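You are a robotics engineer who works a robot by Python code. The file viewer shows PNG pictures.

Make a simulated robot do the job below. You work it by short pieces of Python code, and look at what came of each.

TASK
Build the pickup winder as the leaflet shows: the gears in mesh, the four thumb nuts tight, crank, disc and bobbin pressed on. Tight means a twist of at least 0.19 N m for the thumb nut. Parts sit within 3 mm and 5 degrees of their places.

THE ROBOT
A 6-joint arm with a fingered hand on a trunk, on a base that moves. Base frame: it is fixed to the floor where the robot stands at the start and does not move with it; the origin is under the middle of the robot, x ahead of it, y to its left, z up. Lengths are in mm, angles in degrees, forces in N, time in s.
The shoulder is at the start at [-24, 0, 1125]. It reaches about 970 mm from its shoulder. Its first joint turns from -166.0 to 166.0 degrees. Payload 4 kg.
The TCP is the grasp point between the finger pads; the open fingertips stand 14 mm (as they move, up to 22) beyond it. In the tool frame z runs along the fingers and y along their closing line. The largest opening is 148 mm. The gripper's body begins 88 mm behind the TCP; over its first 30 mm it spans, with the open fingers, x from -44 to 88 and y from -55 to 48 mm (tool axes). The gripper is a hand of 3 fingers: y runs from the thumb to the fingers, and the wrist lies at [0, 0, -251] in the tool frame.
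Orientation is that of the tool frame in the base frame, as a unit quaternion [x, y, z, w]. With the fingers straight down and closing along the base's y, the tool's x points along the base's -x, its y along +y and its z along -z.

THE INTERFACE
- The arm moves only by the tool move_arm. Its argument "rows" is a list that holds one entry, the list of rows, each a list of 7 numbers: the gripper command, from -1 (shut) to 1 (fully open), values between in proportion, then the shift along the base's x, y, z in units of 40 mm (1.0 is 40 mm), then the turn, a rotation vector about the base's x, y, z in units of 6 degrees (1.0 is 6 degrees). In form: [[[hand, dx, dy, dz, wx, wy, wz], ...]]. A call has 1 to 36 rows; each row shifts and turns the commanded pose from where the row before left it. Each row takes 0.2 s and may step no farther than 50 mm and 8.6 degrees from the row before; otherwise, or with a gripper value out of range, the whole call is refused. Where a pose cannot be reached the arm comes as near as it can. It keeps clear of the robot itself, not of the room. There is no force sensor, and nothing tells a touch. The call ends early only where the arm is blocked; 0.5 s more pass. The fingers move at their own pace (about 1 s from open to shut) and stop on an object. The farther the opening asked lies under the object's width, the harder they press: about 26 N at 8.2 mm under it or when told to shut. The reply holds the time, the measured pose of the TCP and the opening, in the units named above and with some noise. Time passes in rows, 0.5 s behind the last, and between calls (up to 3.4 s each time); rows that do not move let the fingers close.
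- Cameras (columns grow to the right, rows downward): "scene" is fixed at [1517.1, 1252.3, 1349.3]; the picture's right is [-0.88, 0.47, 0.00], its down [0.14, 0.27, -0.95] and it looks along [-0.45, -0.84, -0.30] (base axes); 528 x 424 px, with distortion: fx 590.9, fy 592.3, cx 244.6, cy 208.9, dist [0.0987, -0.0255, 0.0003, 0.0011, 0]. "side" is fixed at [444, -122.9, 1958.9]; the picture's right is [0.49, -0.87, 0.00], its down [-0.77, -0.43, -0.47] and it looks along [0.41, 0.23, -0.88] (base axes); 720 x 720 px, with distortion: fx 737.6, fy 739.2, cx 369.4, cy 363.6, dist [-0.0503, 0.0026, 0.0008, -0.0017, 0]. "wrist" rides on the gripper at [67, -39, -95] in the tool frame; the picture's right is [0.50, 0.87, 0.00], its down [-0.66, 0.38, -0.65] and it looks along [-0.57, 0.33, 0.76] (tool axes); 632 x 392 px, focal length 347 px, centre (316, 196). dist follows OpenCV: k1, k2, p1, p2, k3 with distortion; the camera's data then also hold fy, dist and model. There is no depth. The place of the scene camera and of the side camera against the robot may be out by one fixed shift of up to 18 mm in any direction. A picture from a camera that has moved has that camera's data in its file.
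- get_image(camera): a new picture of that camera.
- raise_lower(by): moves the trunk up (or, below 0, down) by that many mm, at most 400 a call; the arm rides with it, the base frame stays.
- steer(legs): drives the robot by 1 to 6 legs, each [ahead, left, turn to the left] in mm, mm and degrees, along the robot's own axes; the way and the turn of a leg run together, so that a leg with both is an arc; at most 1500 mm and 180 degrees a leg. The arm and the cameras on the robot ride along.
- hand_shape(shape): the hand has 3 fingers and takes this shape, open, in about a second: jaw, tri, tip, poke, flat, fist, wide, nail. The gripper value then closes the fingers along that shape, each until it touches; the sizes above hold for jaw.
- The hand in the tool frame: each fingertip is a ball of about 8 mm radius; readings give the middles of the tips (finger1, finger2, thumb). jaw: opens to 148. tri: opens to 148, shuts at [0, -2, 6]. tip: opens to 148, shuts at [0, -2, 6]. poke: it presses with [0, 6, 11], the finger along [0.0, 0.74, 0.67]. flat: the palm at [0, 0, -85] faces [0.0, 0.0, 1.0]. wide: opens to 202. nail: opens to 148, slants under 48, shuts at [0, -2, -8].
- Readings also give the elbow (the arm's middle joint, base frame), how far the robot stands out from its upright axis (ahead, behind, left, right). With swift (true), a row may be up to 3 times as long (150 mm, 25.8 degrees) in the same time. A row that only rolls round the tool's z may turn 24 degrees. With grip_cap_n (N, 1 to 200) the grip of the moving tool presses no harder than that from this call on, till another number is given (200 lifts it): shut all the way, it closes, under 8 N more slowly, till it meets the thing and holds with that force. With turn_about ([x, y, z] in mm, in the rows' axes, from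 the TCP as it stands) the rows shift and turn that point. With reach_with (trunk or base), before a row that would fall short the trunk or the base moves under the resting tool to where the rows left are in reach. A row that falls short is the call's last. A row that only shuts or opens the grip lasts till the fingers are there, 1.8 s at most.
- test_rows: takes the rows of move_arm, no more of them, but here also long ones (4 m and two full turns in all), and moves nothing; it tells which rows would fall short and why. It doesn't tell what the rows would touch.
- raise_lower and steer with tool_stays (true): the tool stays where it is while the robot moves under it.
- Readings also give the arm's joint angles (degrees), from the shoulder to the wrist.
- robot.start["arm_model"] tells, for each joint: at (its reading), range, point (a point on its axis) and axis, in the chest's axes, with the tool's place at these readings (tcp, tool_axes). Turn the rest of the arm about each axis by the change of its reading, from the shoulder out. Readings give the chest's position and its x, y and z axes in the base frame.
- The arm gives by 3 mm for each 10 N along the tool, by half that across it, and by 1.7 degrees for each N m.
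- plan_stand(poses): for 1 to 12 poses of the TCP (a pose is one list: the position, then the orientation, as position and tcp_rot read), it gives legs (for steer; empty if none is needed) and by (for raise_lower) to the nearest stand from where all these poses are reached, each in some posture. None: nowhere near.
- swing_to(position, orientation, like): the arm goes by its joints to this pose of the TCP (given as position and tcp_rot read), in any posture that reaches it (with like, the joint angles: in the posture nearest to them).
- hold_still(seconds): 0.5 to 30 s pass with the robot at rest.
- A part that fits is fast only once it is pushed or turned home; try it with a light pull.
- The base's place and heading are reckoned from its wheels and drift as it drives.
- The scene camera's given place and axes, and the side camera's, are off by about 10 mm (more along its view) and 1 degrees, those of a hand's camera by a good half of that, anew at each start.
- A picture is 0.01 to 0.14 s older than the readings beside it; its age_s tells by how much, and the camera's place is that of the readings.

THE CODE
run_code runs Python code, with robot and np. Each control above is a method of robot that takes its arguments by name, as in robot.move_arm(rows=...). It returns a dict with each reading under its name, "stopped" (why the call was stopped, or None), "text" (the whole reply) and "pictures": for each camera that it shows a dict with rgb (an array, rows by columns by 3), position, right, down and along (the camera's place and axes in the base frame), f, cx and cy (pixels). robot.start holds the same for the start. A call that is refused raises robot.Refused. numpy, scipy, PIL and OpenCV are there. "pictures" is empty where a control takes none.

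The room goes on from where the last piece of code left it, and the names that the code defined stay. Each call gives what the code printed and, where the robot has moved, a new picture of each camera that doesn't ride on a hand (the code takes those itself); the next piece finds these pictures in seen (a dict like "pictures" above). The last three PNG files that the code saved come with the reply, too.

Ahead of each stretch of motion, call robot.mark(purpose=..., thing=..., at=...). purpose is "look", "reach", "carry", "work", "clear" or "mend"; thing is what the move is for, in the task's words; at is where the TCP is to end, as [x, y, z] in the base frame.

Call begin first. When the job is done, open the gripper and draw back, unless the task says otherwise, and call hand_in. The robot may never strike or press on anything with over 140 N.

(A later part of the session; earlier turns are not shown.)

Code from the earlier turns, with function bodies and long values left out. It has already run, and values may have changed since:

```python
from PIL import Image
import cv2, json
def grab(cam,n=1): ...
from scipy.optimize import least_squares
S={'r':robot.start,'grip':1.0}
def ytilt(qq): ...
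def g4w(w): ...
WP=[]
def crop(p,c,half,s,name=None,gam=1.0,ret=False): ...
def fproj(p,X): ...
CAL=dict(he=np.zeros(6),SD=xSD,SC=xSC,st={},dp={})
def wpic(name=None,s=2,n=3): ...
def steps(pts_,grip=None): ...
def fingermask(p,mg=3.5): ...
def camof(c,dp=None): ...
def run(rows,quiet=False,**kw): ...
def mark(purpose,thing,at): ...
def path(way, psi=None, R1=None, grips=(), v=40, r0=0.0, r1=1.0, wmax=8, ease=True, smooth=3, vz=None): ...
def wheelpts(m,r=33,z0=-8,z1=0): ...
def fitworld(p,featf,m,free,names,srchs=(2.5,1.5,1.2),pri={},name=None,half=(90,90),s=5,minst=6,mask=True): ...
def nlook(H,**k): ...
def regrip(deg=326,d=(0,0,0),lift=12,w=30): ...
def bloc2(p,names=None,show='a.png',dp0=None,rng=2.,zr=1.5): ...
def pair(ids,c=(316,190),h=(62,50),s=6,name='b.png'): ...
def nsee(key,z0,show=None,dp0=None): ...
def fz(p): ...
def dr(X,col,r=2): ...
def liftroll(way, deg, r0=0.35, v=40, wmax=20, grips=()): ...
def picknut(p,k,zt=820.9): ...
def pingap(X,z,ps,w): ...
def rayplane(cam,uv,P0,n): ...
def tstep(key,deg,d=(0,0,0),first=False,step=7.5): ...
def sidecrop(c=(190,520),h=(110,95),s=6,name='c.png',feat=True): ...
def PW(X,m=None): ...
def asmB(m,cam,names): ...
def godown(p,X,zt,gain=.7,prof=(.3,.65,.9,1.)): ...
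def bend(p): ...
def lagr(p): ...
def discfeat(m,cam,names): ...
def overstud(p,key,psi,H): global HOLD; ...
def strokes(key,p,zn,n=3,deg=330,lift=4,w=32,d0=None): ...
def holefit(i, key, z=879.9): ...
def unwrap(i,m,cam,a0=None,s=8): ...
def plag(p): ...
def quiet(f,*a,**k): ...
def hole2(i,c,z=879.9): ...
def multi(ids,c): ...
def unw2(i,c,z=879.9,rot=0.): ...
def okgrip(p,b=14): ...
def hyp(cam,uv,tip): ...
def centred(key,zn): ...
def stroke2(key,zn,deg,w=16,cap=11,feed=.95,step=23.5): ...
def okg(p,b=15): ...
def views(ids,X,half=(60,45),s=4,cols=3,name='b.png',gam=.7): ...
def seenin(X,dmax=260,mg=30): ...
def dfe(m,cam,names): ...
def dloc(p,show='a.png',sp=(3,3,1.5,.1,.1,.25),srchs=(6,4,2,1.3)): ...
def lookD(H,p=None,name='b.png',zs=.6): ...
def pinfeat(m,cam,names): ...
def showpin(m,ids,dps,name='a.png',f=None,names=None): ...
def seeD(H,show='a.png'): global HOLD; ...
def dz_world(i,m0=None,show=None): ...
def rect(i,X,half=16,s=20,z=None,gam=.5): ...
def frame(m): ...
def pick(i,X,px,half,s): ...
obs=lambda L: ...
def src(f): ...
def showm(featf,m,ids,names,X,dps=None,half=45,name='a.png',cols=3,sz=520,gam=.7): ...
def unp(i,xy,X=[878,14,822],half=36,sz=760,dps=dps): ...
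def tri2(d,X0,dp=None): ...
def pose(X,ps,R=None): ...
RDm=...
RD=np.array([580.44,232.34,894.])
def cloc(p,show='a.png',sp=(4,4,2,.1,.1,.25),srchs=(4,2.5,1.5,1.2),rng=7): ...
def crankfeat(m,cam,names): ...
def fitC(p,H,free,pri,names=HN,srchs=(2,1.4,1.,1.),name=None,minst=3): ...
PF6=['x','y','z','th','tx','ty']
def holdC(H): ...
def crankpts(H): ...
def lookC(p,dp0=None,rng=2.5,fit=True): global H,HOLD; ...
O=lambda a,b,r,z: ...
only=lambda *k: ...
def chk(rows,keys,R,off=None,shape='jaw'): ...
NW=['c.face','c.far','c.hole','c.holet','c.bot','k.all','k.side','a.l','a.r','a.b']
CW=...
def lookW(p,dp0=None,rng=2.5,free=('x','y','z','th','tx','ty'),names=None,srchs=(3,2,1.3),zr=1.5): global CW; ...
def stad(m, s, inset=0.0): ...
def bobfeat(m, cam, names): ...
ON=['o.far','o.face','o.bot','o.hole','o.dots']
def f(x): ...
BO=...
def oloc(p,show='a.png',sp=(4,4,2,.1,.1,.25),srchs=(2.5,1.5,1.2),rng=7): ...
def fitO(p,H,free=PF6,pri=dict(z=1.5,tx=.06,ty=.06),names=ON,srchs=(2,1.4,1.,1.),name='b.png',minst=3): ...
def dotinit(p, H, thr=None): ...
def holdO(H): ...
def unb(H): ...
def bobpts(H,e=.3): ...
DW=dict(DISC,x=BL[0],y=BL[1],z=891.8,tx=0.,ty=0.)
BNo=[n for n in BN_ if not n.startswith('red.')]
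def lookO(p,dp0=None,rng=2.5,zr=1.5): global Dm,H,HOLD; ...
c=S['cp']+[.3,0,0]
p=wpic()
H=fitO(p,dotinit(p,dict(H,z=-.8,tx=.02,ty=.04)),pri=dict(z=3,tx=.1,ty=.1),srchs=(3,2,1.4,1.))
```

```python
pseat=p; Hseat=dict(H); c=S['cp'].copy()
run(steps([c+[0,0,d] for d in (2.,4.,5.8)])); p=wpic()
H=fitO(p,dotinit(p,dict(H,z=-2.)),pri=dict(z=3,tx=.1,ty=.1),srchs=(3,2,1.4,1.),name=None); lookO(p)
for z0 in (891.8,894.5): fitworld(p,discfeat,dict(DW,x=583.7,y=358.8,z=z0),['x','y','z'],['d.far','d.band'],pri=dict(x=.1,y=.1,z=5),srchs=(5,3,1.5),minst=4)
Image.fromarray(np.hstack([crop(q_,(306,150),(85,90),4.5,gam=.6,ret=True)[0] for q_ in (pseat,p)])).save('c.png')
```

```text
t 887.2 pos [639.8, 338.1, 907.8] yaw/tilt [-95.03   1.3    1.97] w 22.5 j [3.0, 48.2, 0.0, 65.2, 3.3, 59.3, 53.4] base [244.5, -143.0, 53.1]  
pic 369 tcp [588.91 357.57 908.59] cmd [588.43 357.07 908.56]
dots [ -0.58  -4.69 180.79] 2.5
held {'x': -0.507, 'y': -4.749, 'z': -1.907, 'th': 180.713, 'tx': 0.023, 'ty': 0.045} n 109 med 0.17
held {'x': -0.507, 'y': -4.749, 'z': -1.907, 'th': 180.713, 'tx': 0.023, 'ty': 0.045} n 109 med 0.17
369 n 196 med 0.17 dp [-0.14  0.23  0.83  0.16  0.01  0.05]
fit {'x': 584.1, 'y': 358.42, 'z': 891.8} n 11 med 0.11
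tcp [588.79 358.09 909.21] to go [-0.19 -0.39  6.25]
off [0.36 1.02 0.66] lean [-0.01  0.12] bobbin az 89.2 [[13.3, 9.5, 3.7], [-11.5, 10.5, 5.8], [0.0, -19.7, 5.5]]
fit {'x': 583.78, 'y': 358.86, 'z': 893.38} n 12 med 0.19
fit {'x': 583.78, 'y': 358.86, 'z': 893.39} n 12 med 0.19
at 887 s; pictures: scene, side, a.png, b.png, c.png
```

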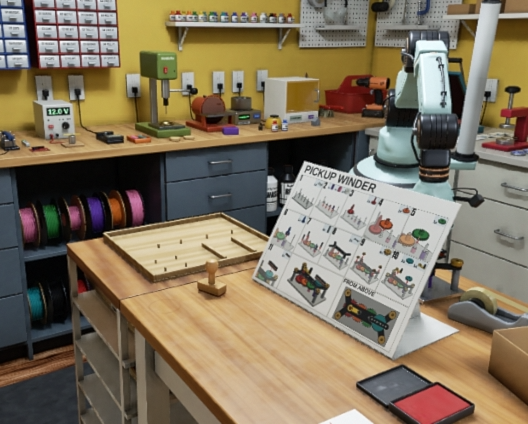

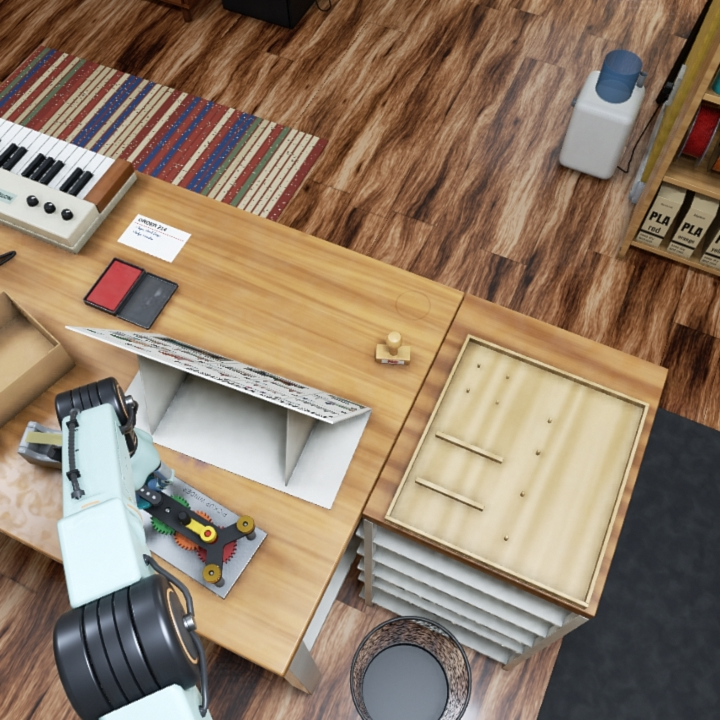

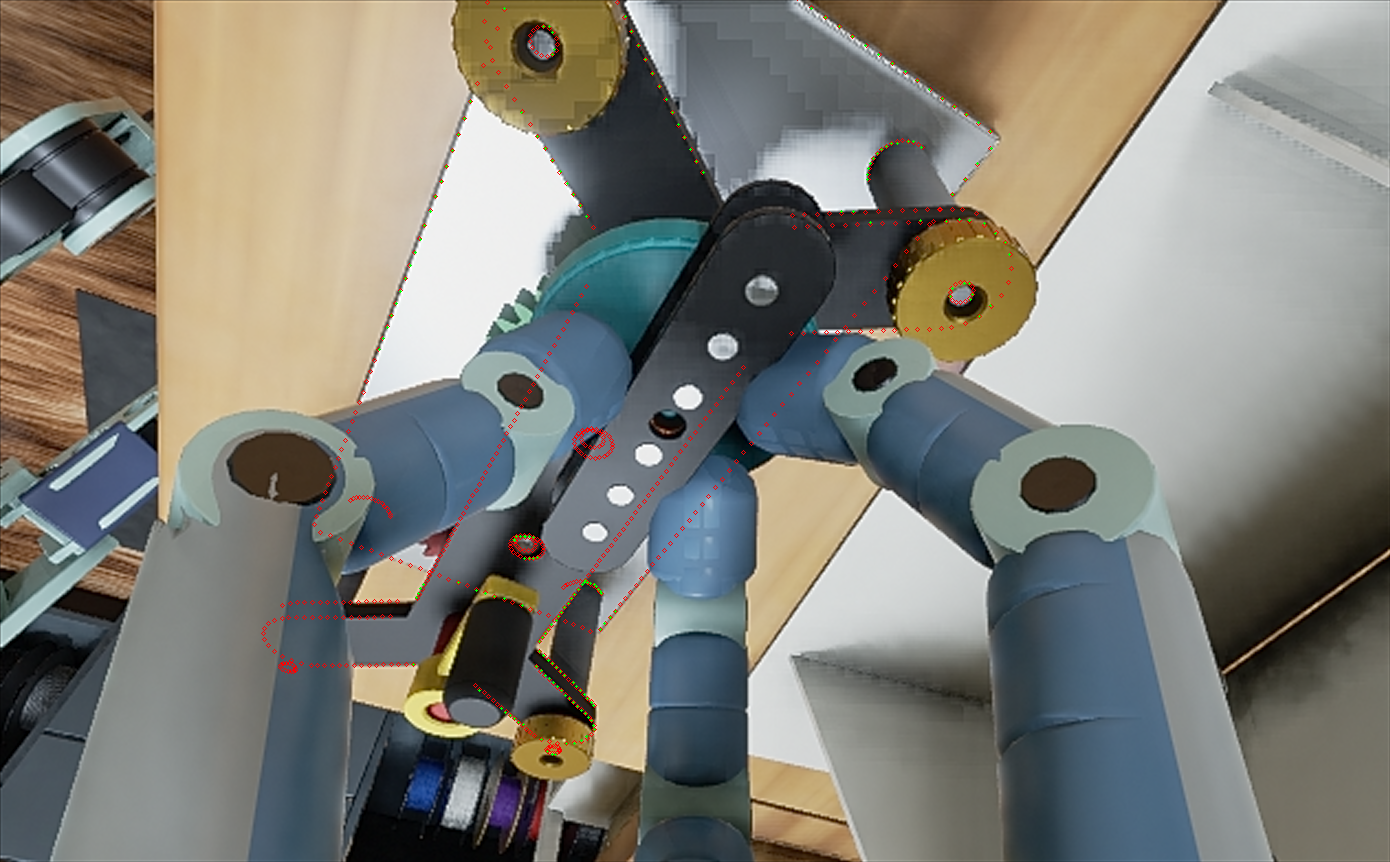

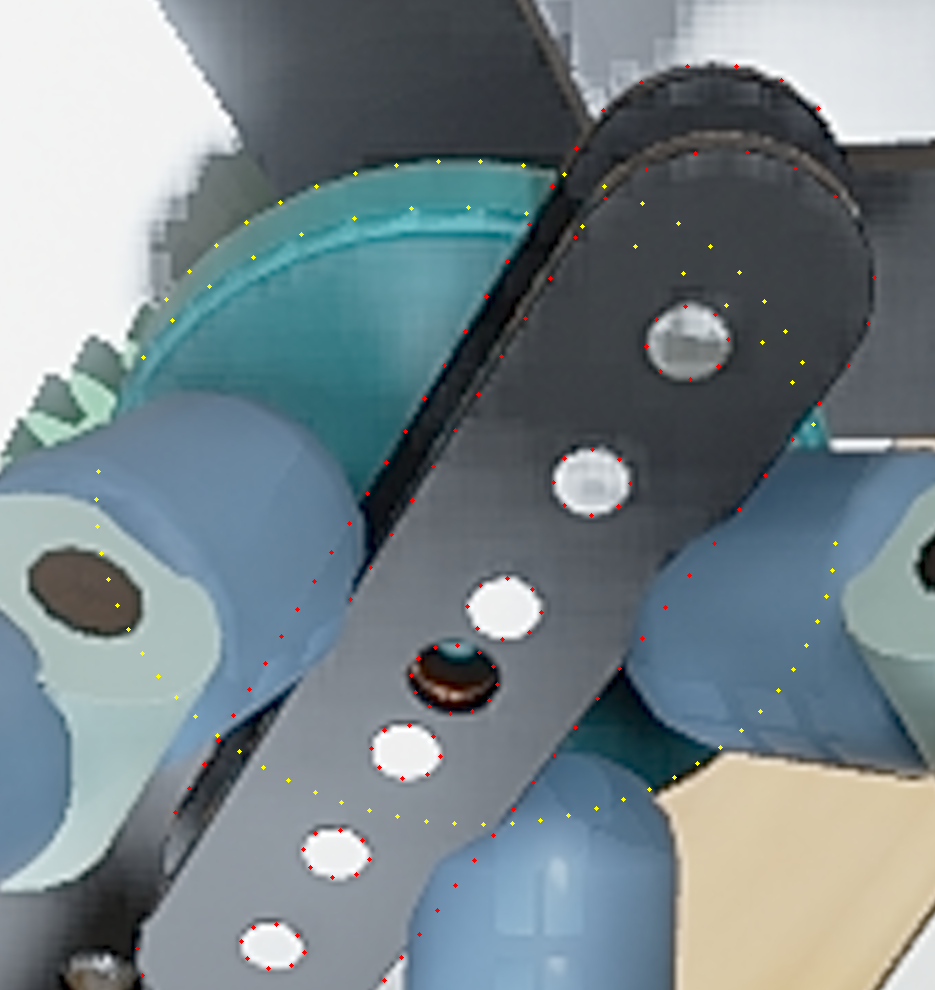

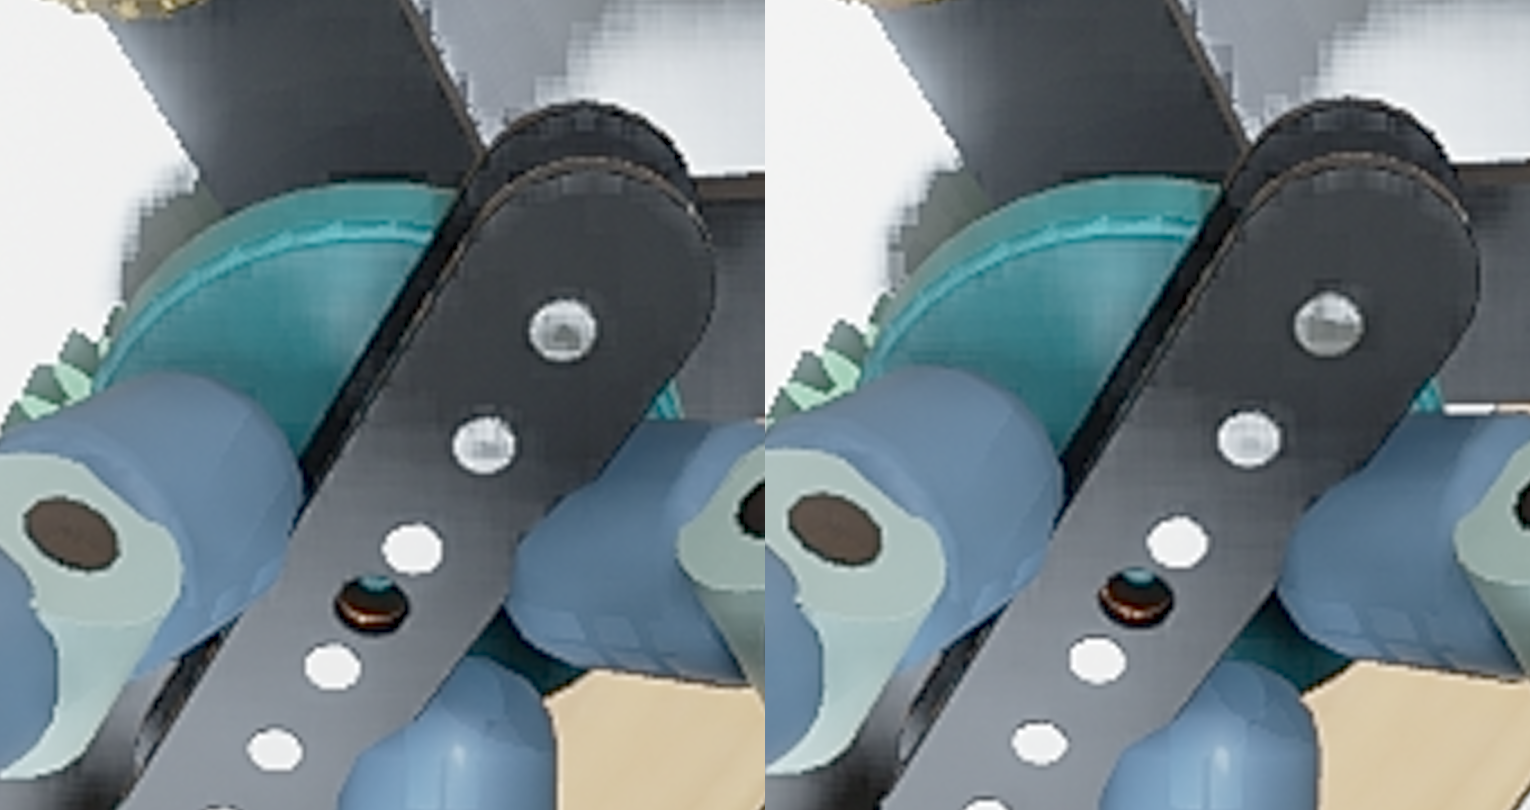

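```python
c=S['cp'].copy(); run(steps([c-[0,0,1.],c-[0,0,2.1]]))
mark('clear','bobbin',[c[0]-3,c[1],950])
run([[g4w(42),0,0,.5/40,0,0,0],[g4w(42),0,0,0,0,0,0],[g4w(42),0,0,0,0,0,0]]); q=wpic(); print(q['r']['fingertips'],q['r']['width'])
c=S['cp'].copy(); run(path([c+[0,0,14],c+[-3,0,46]],psi=ytilt(S['cR'].as_quat())[0],v=16,r0=.4,grips=[(.4,70)])); p=wpic('a.png')
Image.fromarray(crop(q,(306,160),(110,100),5,gam=.6,ret=True)[0]).save('b.png')
```

```text
t 888.1 pos [639.7, 338.4, 906.9] yaw/tilt [-95.03   1.3    1.97] w 22.5 j [3.1, 48.4, 0.0, 65.1, 3.3, 59.1, 53.3] base [244.5, -143.0, 53.1]  
t 889.4 pos [639.6, 338.3, 906.9] yaw/tilt [-95.03   1.3    1.97] w 42.8 j [3.1, 48.3, 0.0, 65.2, 3.3, 59.1, 53.3] base [244.5, -143.0, 53.1]  
pic 370 tcp [589.71 357.35 907.23] cmd [588.43 357.07 906.96]
[[25.6, 15.2, 5.8], [-25.0, 15.2, 6.3], [-0.4, -29.2, 5.9]] 42.8
t 890.6 pos [638.2, 337.6, 952.9] yaw/tilt [-94.78   0.23  -0.41] w 69.4 j [1.9, 44.1, 0.0, 65.5, 0.0, 62.4, 55.9] base [244.5, -143.0, 53.1]  
pic 371 tcp [587.32 356.8  952.9 ] cmd [585.43 357.07 952.96]
at 891 s; pictures: scene, side, a.png, b.png
```

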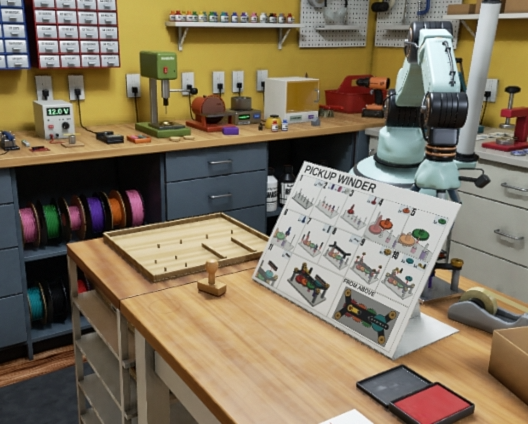

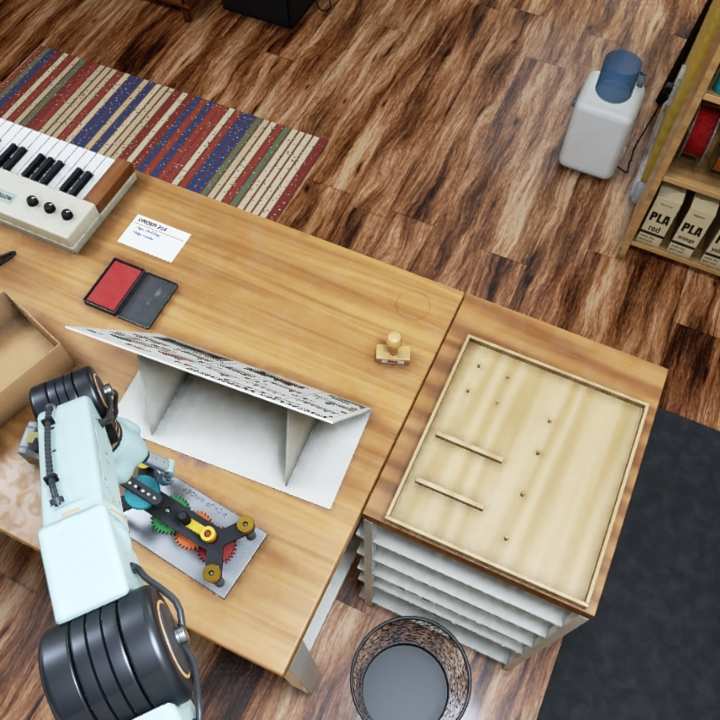

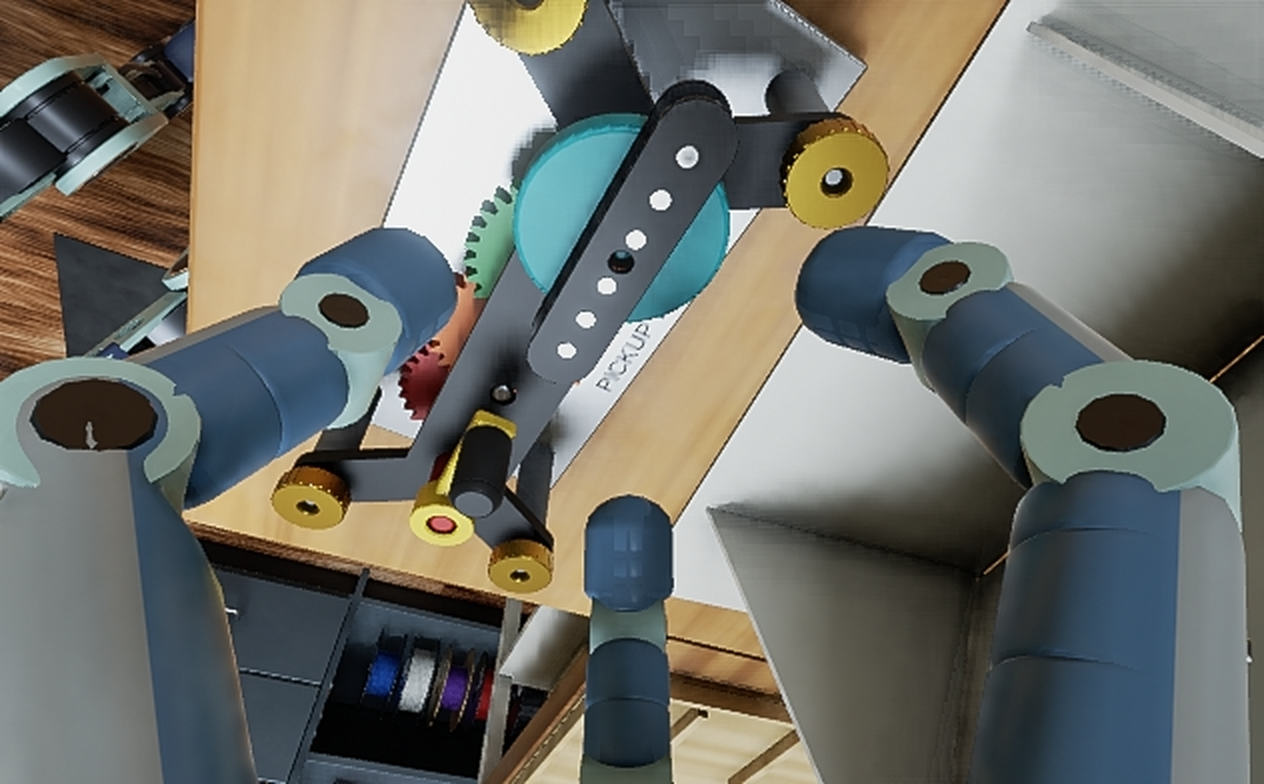

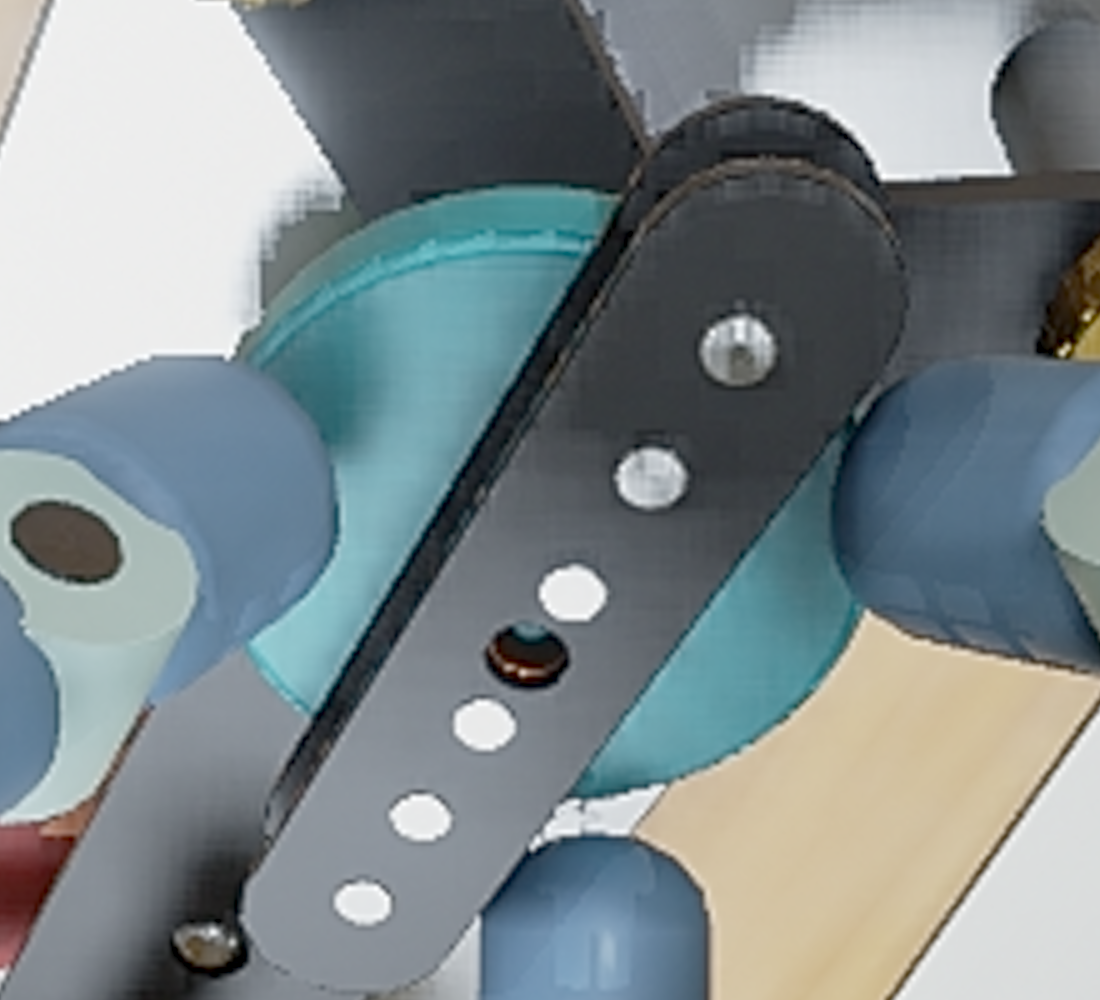

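```python
BW=dict(BO,x=583.8,y=358.5,z=905.6,th=89.2,tx=0.,ty=0.,key=2)
for q_ in (q,p):
    i=q_['id']; fingermask(q_); m0=q_['mask'].copy(); cam=camof(i,np.array([0,0,.7,0,0,0])); m=np.zeros((392,632),np.uint8)
    for P_ in (bobpts(BW,1.5),wheelpts(DW,28.5,-8,1),crankpts(CW)): cv2.fillConvexPoly(m,cv2.convexHull(fproj(cam,P_).astype(np.int32)),1)
    q_['mask']=m0|(m>0); bloc2(q_,names=BNo,dp0=np.array([0,0,.7,0,0,0]),rng=2.5,show=None); q_['mask']=m0
    print('bobbin',end=' '); Bf=fitworld(q_,bobfeat,BW,PF6,ON,pri=dict(x=.5,y=.5,z=3,tx=.05,ty=.05),srchs=(3,2,1.3),mask=False,minst=4)
    print('disc',end=' '); Df=fitworld(q_,discfeat,dict(DW,x=Bf['x'],y=Bf['y']),['x','y','z'],['d.far','d.band'],pri=dict(x=.15,y=.15,z=5),srchs=(3,2,1.3),minst=4)
print('crank',end=' '); Cf=fitworld(p,crankfeat,dict(CW,x=RD[0],y=RD[1]+.3,z=895),PF6,NW,pri=dict(x=.3,y=.3,z=2,tx=.05,ty=.05),srchs=(3,2,1.3),name='b.png',half=(60,60),s=8,mask=False)
print('pin',end=' '); Pf=fitworld(p,pinfeat,dict(RDm,ch=1.1),['x','y'],['p.top'],srchs=(2,1.3,1),pri=dict(x=1,y=1),minst=4,mask=False)
print('ring over pin',end=' '); fitworld(p,crankfeat,dict(Cf,x=Pf['x'],y=Pf['y']),['z'],['c.face','c.far','c.hole','c.holet'],srchs=(2,1.3,1),pri=dict(z=2),mask=False)
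print(Bf['tx'],Bf['ty'],Cf['tx'],Cf['ty'])
sc=grab('scene',6); Image.fromarray(sc['rgb'][150:370,245:470]).resize((1350,1320),Image.LANCZOS).save('a.png')
```

```text
370 n 219 med 0.20 dp [-0.16  0.05  0.48  0.13  0.02  0.  ]
bobbin fit {'x': 583.67, 'y': 358.56, 'z': 905.7, 'th': 89.26, 'tx': 0.01, 'ty': 0.0} n 124 med 0.17
disc fit {'x': 583.59, 'y': 358.74, 'z': 891.58} n 29 med 0.14
371 n 311 med 0.21 dp [-0.87 -0.04  0.19  0.18 -0.04  0.01]
bobbin fit {'x': 583.76, 'y': 358.35, 'z': 905.34, 'th': 89.24, 'tx': 0.0, 'ty': 0.0} n 123 med 0.15
disc fit {'x': 583.63, 'y': 358.48, 'z': 891.28} n 46 med 0.17
crank fit {'x': 580.21, 'y': 232.73, 'z': 895.4, 'th': 89.53, 'tx': 0.0, 'ty': 0.0} n 93 med 0.32
pin fit {'x': 580.18, 'y': 232.64} n 13 med 0.24
ring over pin fit {'z': 895.37} n 40 med 0.27
0.004354939909287287 0.0025107346805805417 0.0009695323551470044 0.0034694674475278264
at 891 s; pictures: b.png, a.png
```

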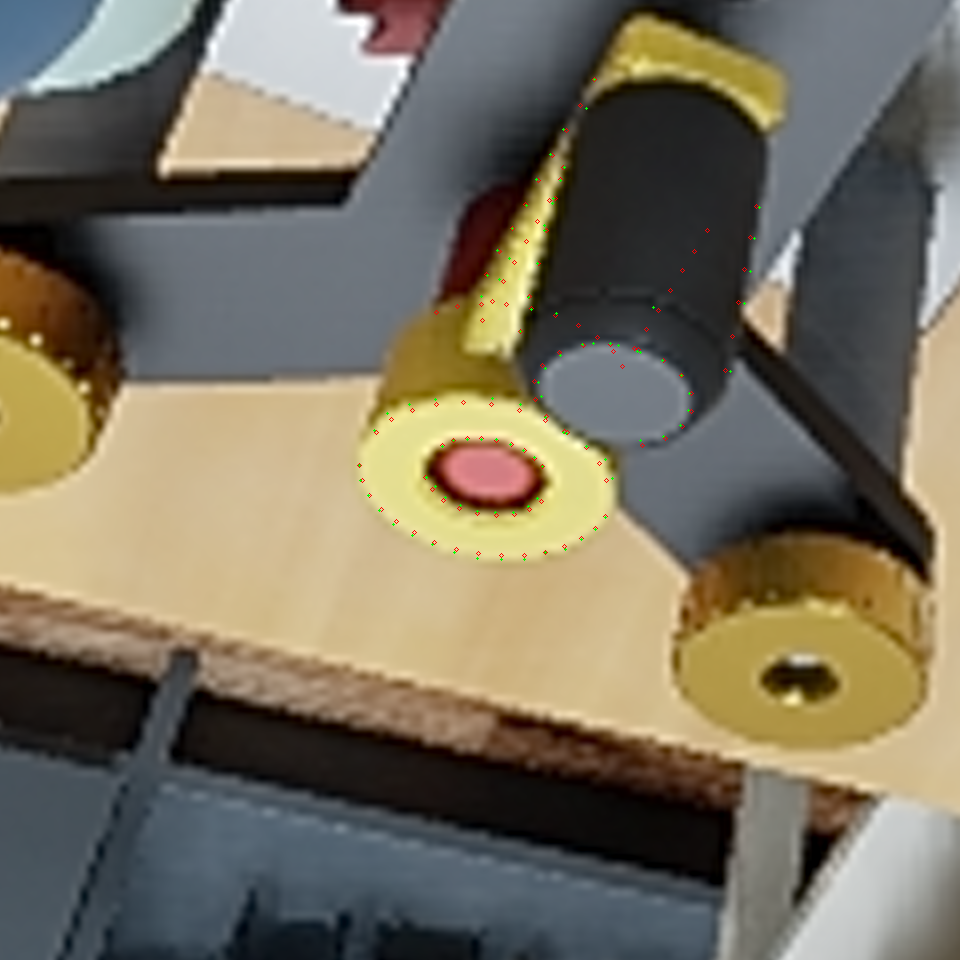

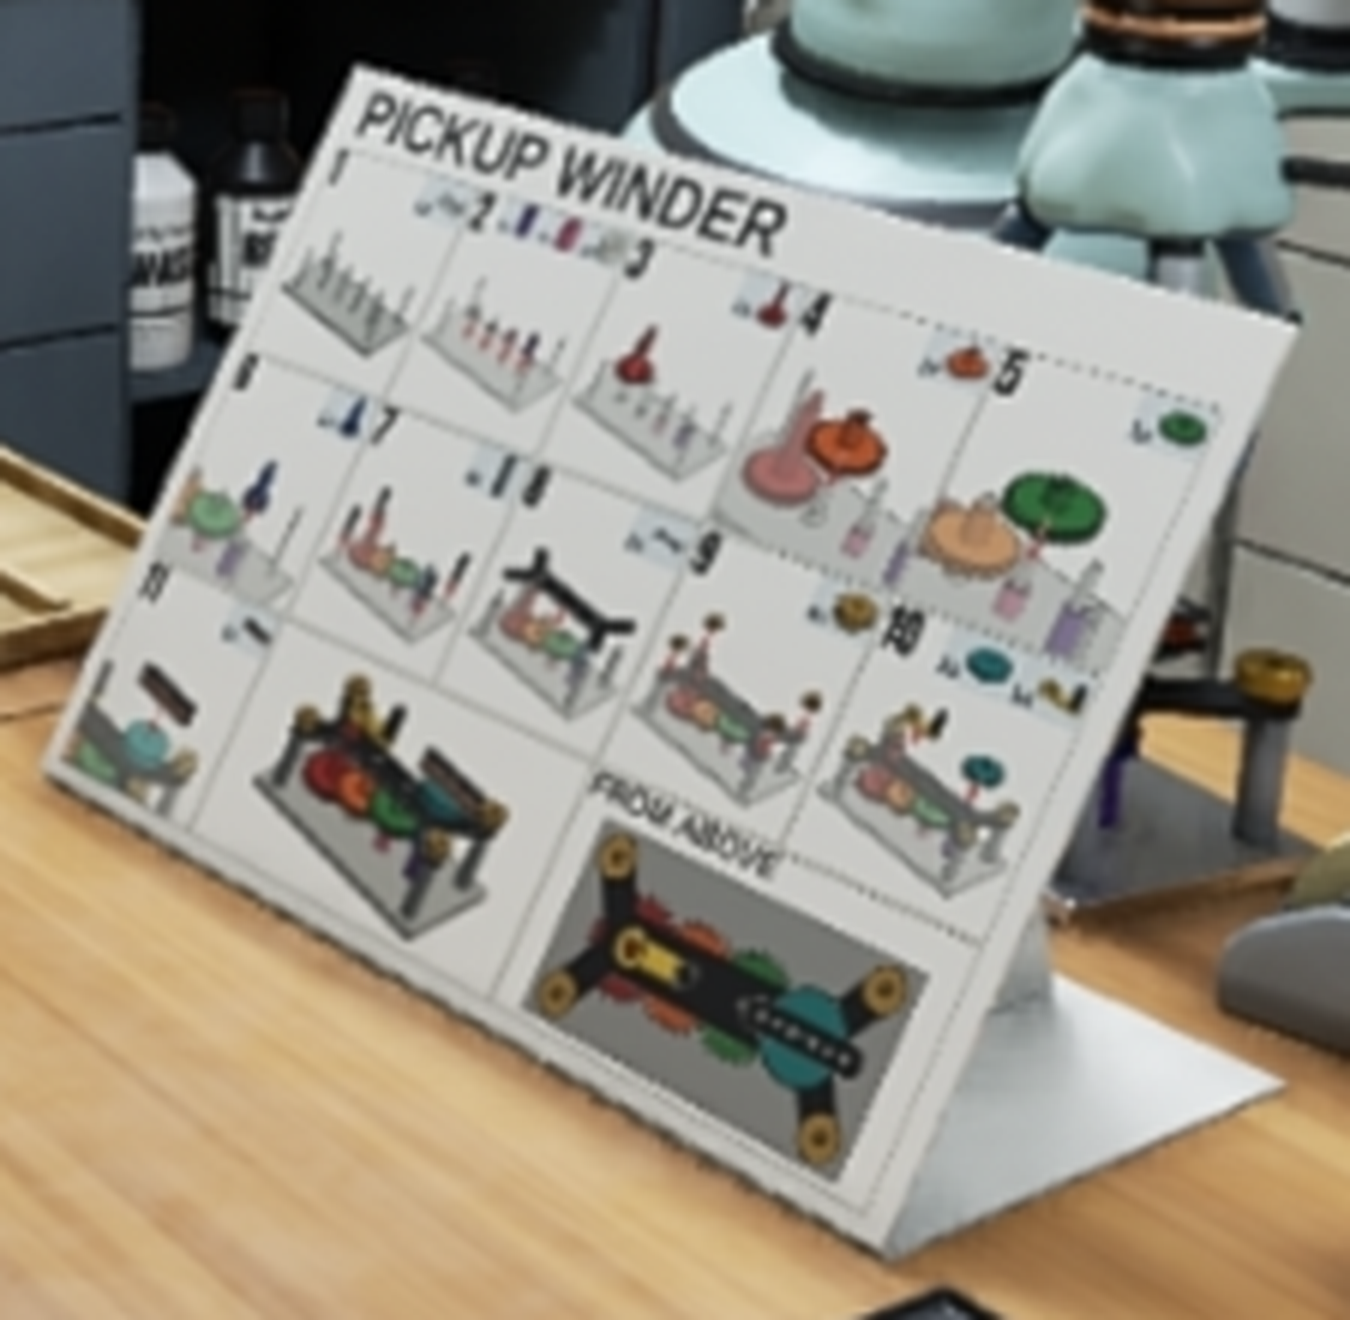

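```python
def cen(i,X,sel,h=14):
    cam=camof(i); u=fproj(cam,np.array(X,float)); im,M=crop(WP[i],u,(h*2,h*2),10,gam=1.,ret=True); return cam,im.astype(float),M
ims=[]
for i in (359,371):
    cam,im,M=cen(i,RD+[0,0,.5],None); R_,G_,B_=im[...,0],im[...,1],im[...,2]
    pin=((R_>G_*1.4)&(R_>140)&(B_>50)).astype(np.uint8); n,lab,st_,ce=cv2.connectedComponentsWithStats(pin); k=lab[im.shape[0]//2,im.shape[1]//2]
    hole=((G_<125)|(R_>G_*1.35)).astype(np.uint8); n2,lab2,st2,ce2=cv2.connectedComponentsWithStats(hole); k2=lab2[im.shape[0]//2,im.shape[1]//2]
    px=lambda c:np.linalg.solve(M[:,:2],c-M[:,2]); up,uh=px(ce[k]),px(ce2[k2])
    zz=lambda u:least_squares(lambda z:fproj(cam,np.array([RD[0],RD[1],z[0]]))-u,[894.]).x[0]
    print(i,'pin top z %.2f'%zz(up),'bore rim z %.2f'%zz(uh),'areas',st_[k,4],st2[k2,4])
    o=im.astype(np.uint8).copy(); cv2.drawMarker(o,tuple(int(v) for v in ce[k]),(0,255,255),0,16,1); cv2.drawMarker(o,tuple(int(v) for v in ce2[k2]),(0,0,255),1,16,1); ims.append(o)
Image.fromarray(np.hstack(ims)).save('a.png')
```

```text
359 pin top z 893.59 bore rim z 894.86 areas 12873 38320
371 pin top z 893.92 bore rim z 894.55 areas 5707 11099
at 891 s; pictures: a.png
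```

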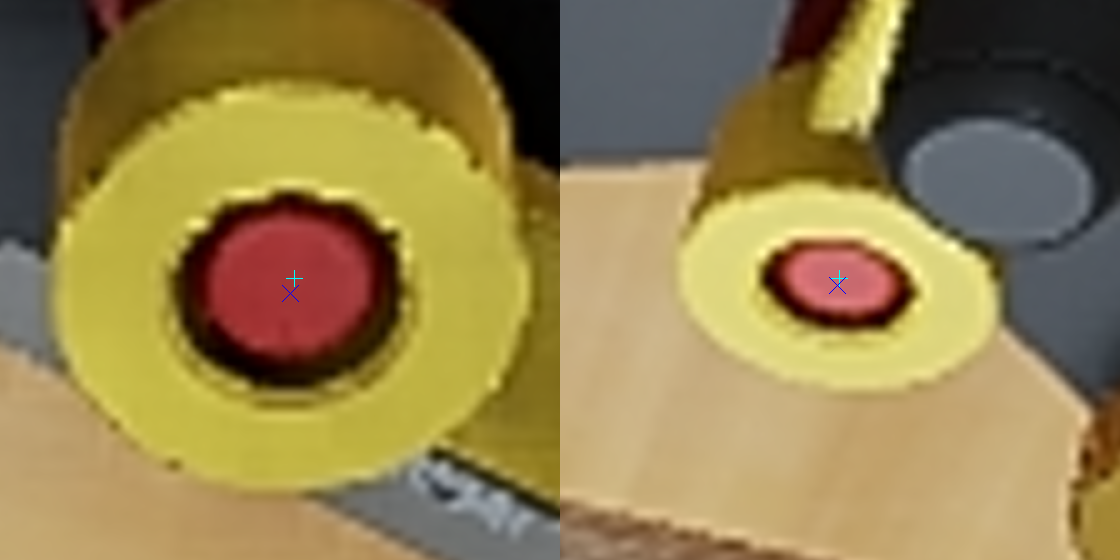

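```python
c=S['cp'].copy(); E=np.array([505.,335.,1020.]); mark('clear','pickup winder',E)
run(path([c+[-15,-4,35],E],v=34,grips=[(0.15,148)])); robot.hold_still(seconds=1.); p=wpic('a.png')
sd=grab('side',4); Image.fromarray(sd['rgb'][420:620,80:300]).resize((1100,1000),Image.LANCZOS).save('b.png'); print(p['r']['width'])
```

```text
t 892.1 pos [554.9, 321.9, 1017.7] yaw/tilt [-94.78   0.39  -0.42] w 148.1 j [-3.8, 29.8, 0.0, 81.0, -0.9, 61.2, 61.9] base [244.5, -143.0, 53.1]  
pic 372 tcp [ 504.77  335.4  1018.58] cmd [ 505.  335. 1020.]
148.1
at 893 s; pictures: scene, side, a.png, b.png
```

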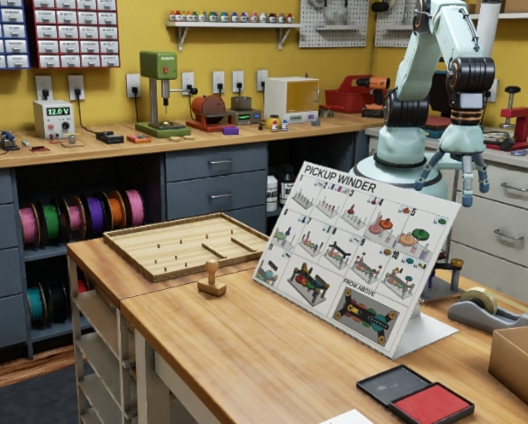

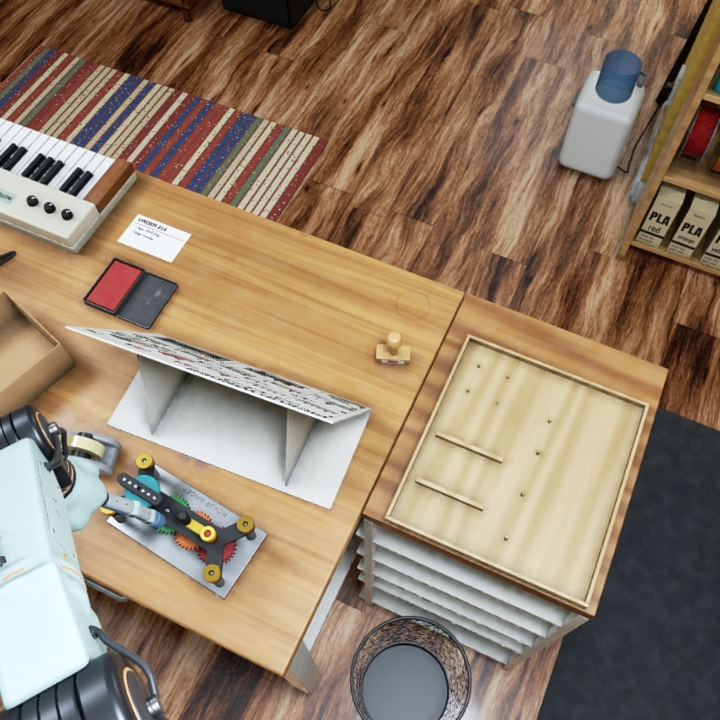

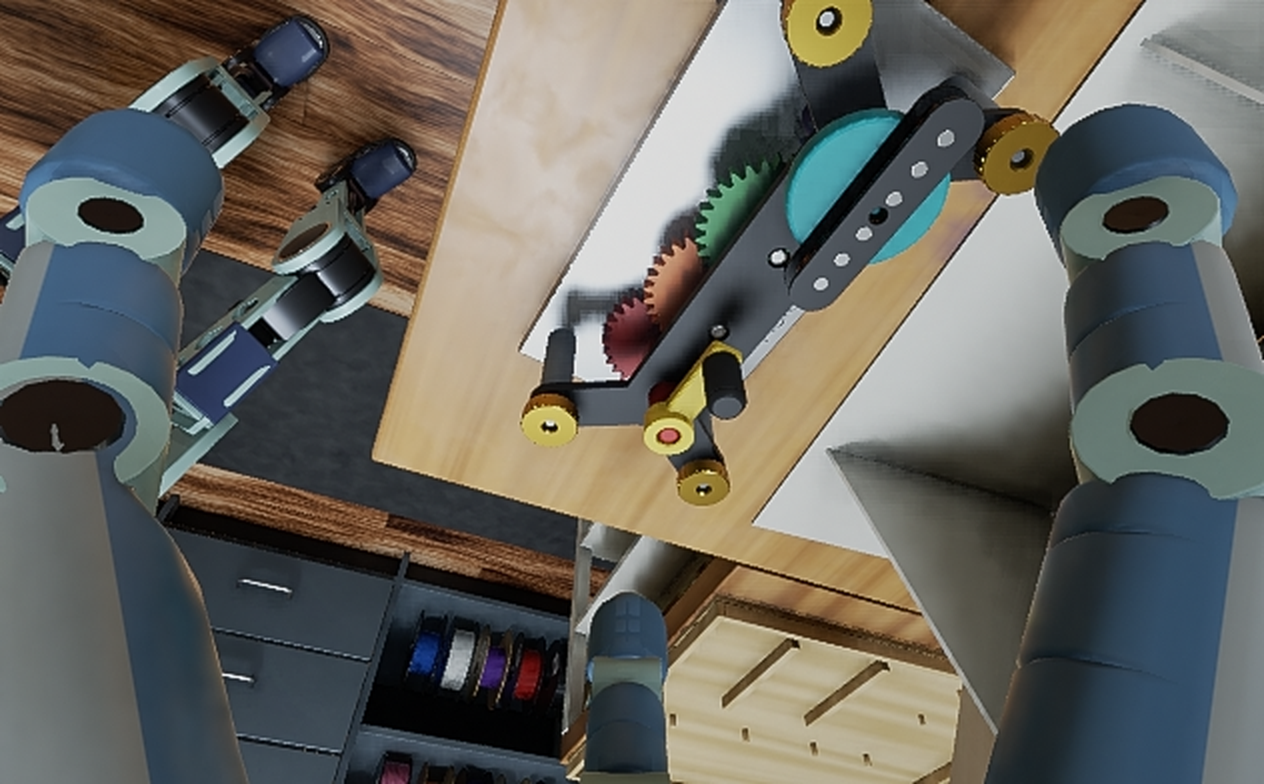

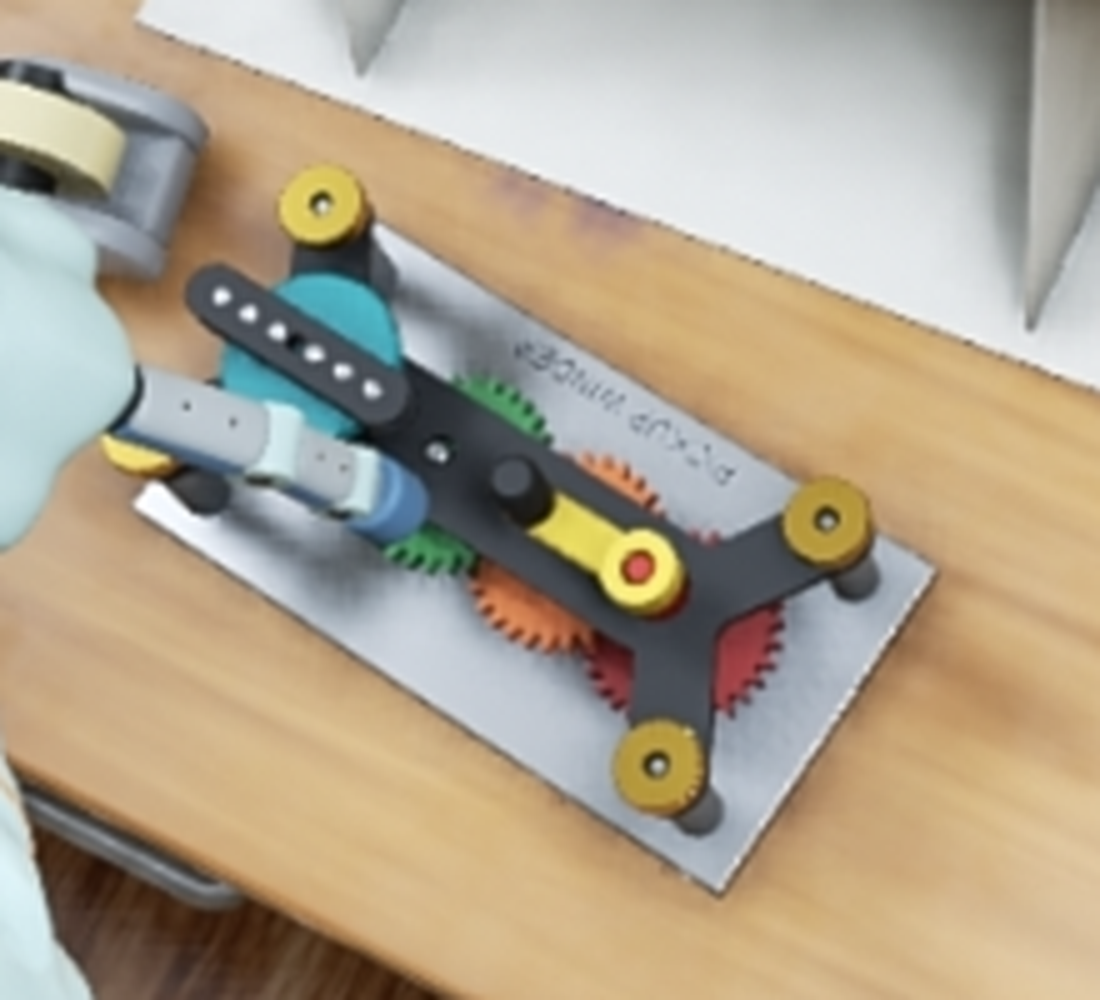

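Request:
hand_in()

```text
Handed in.
```

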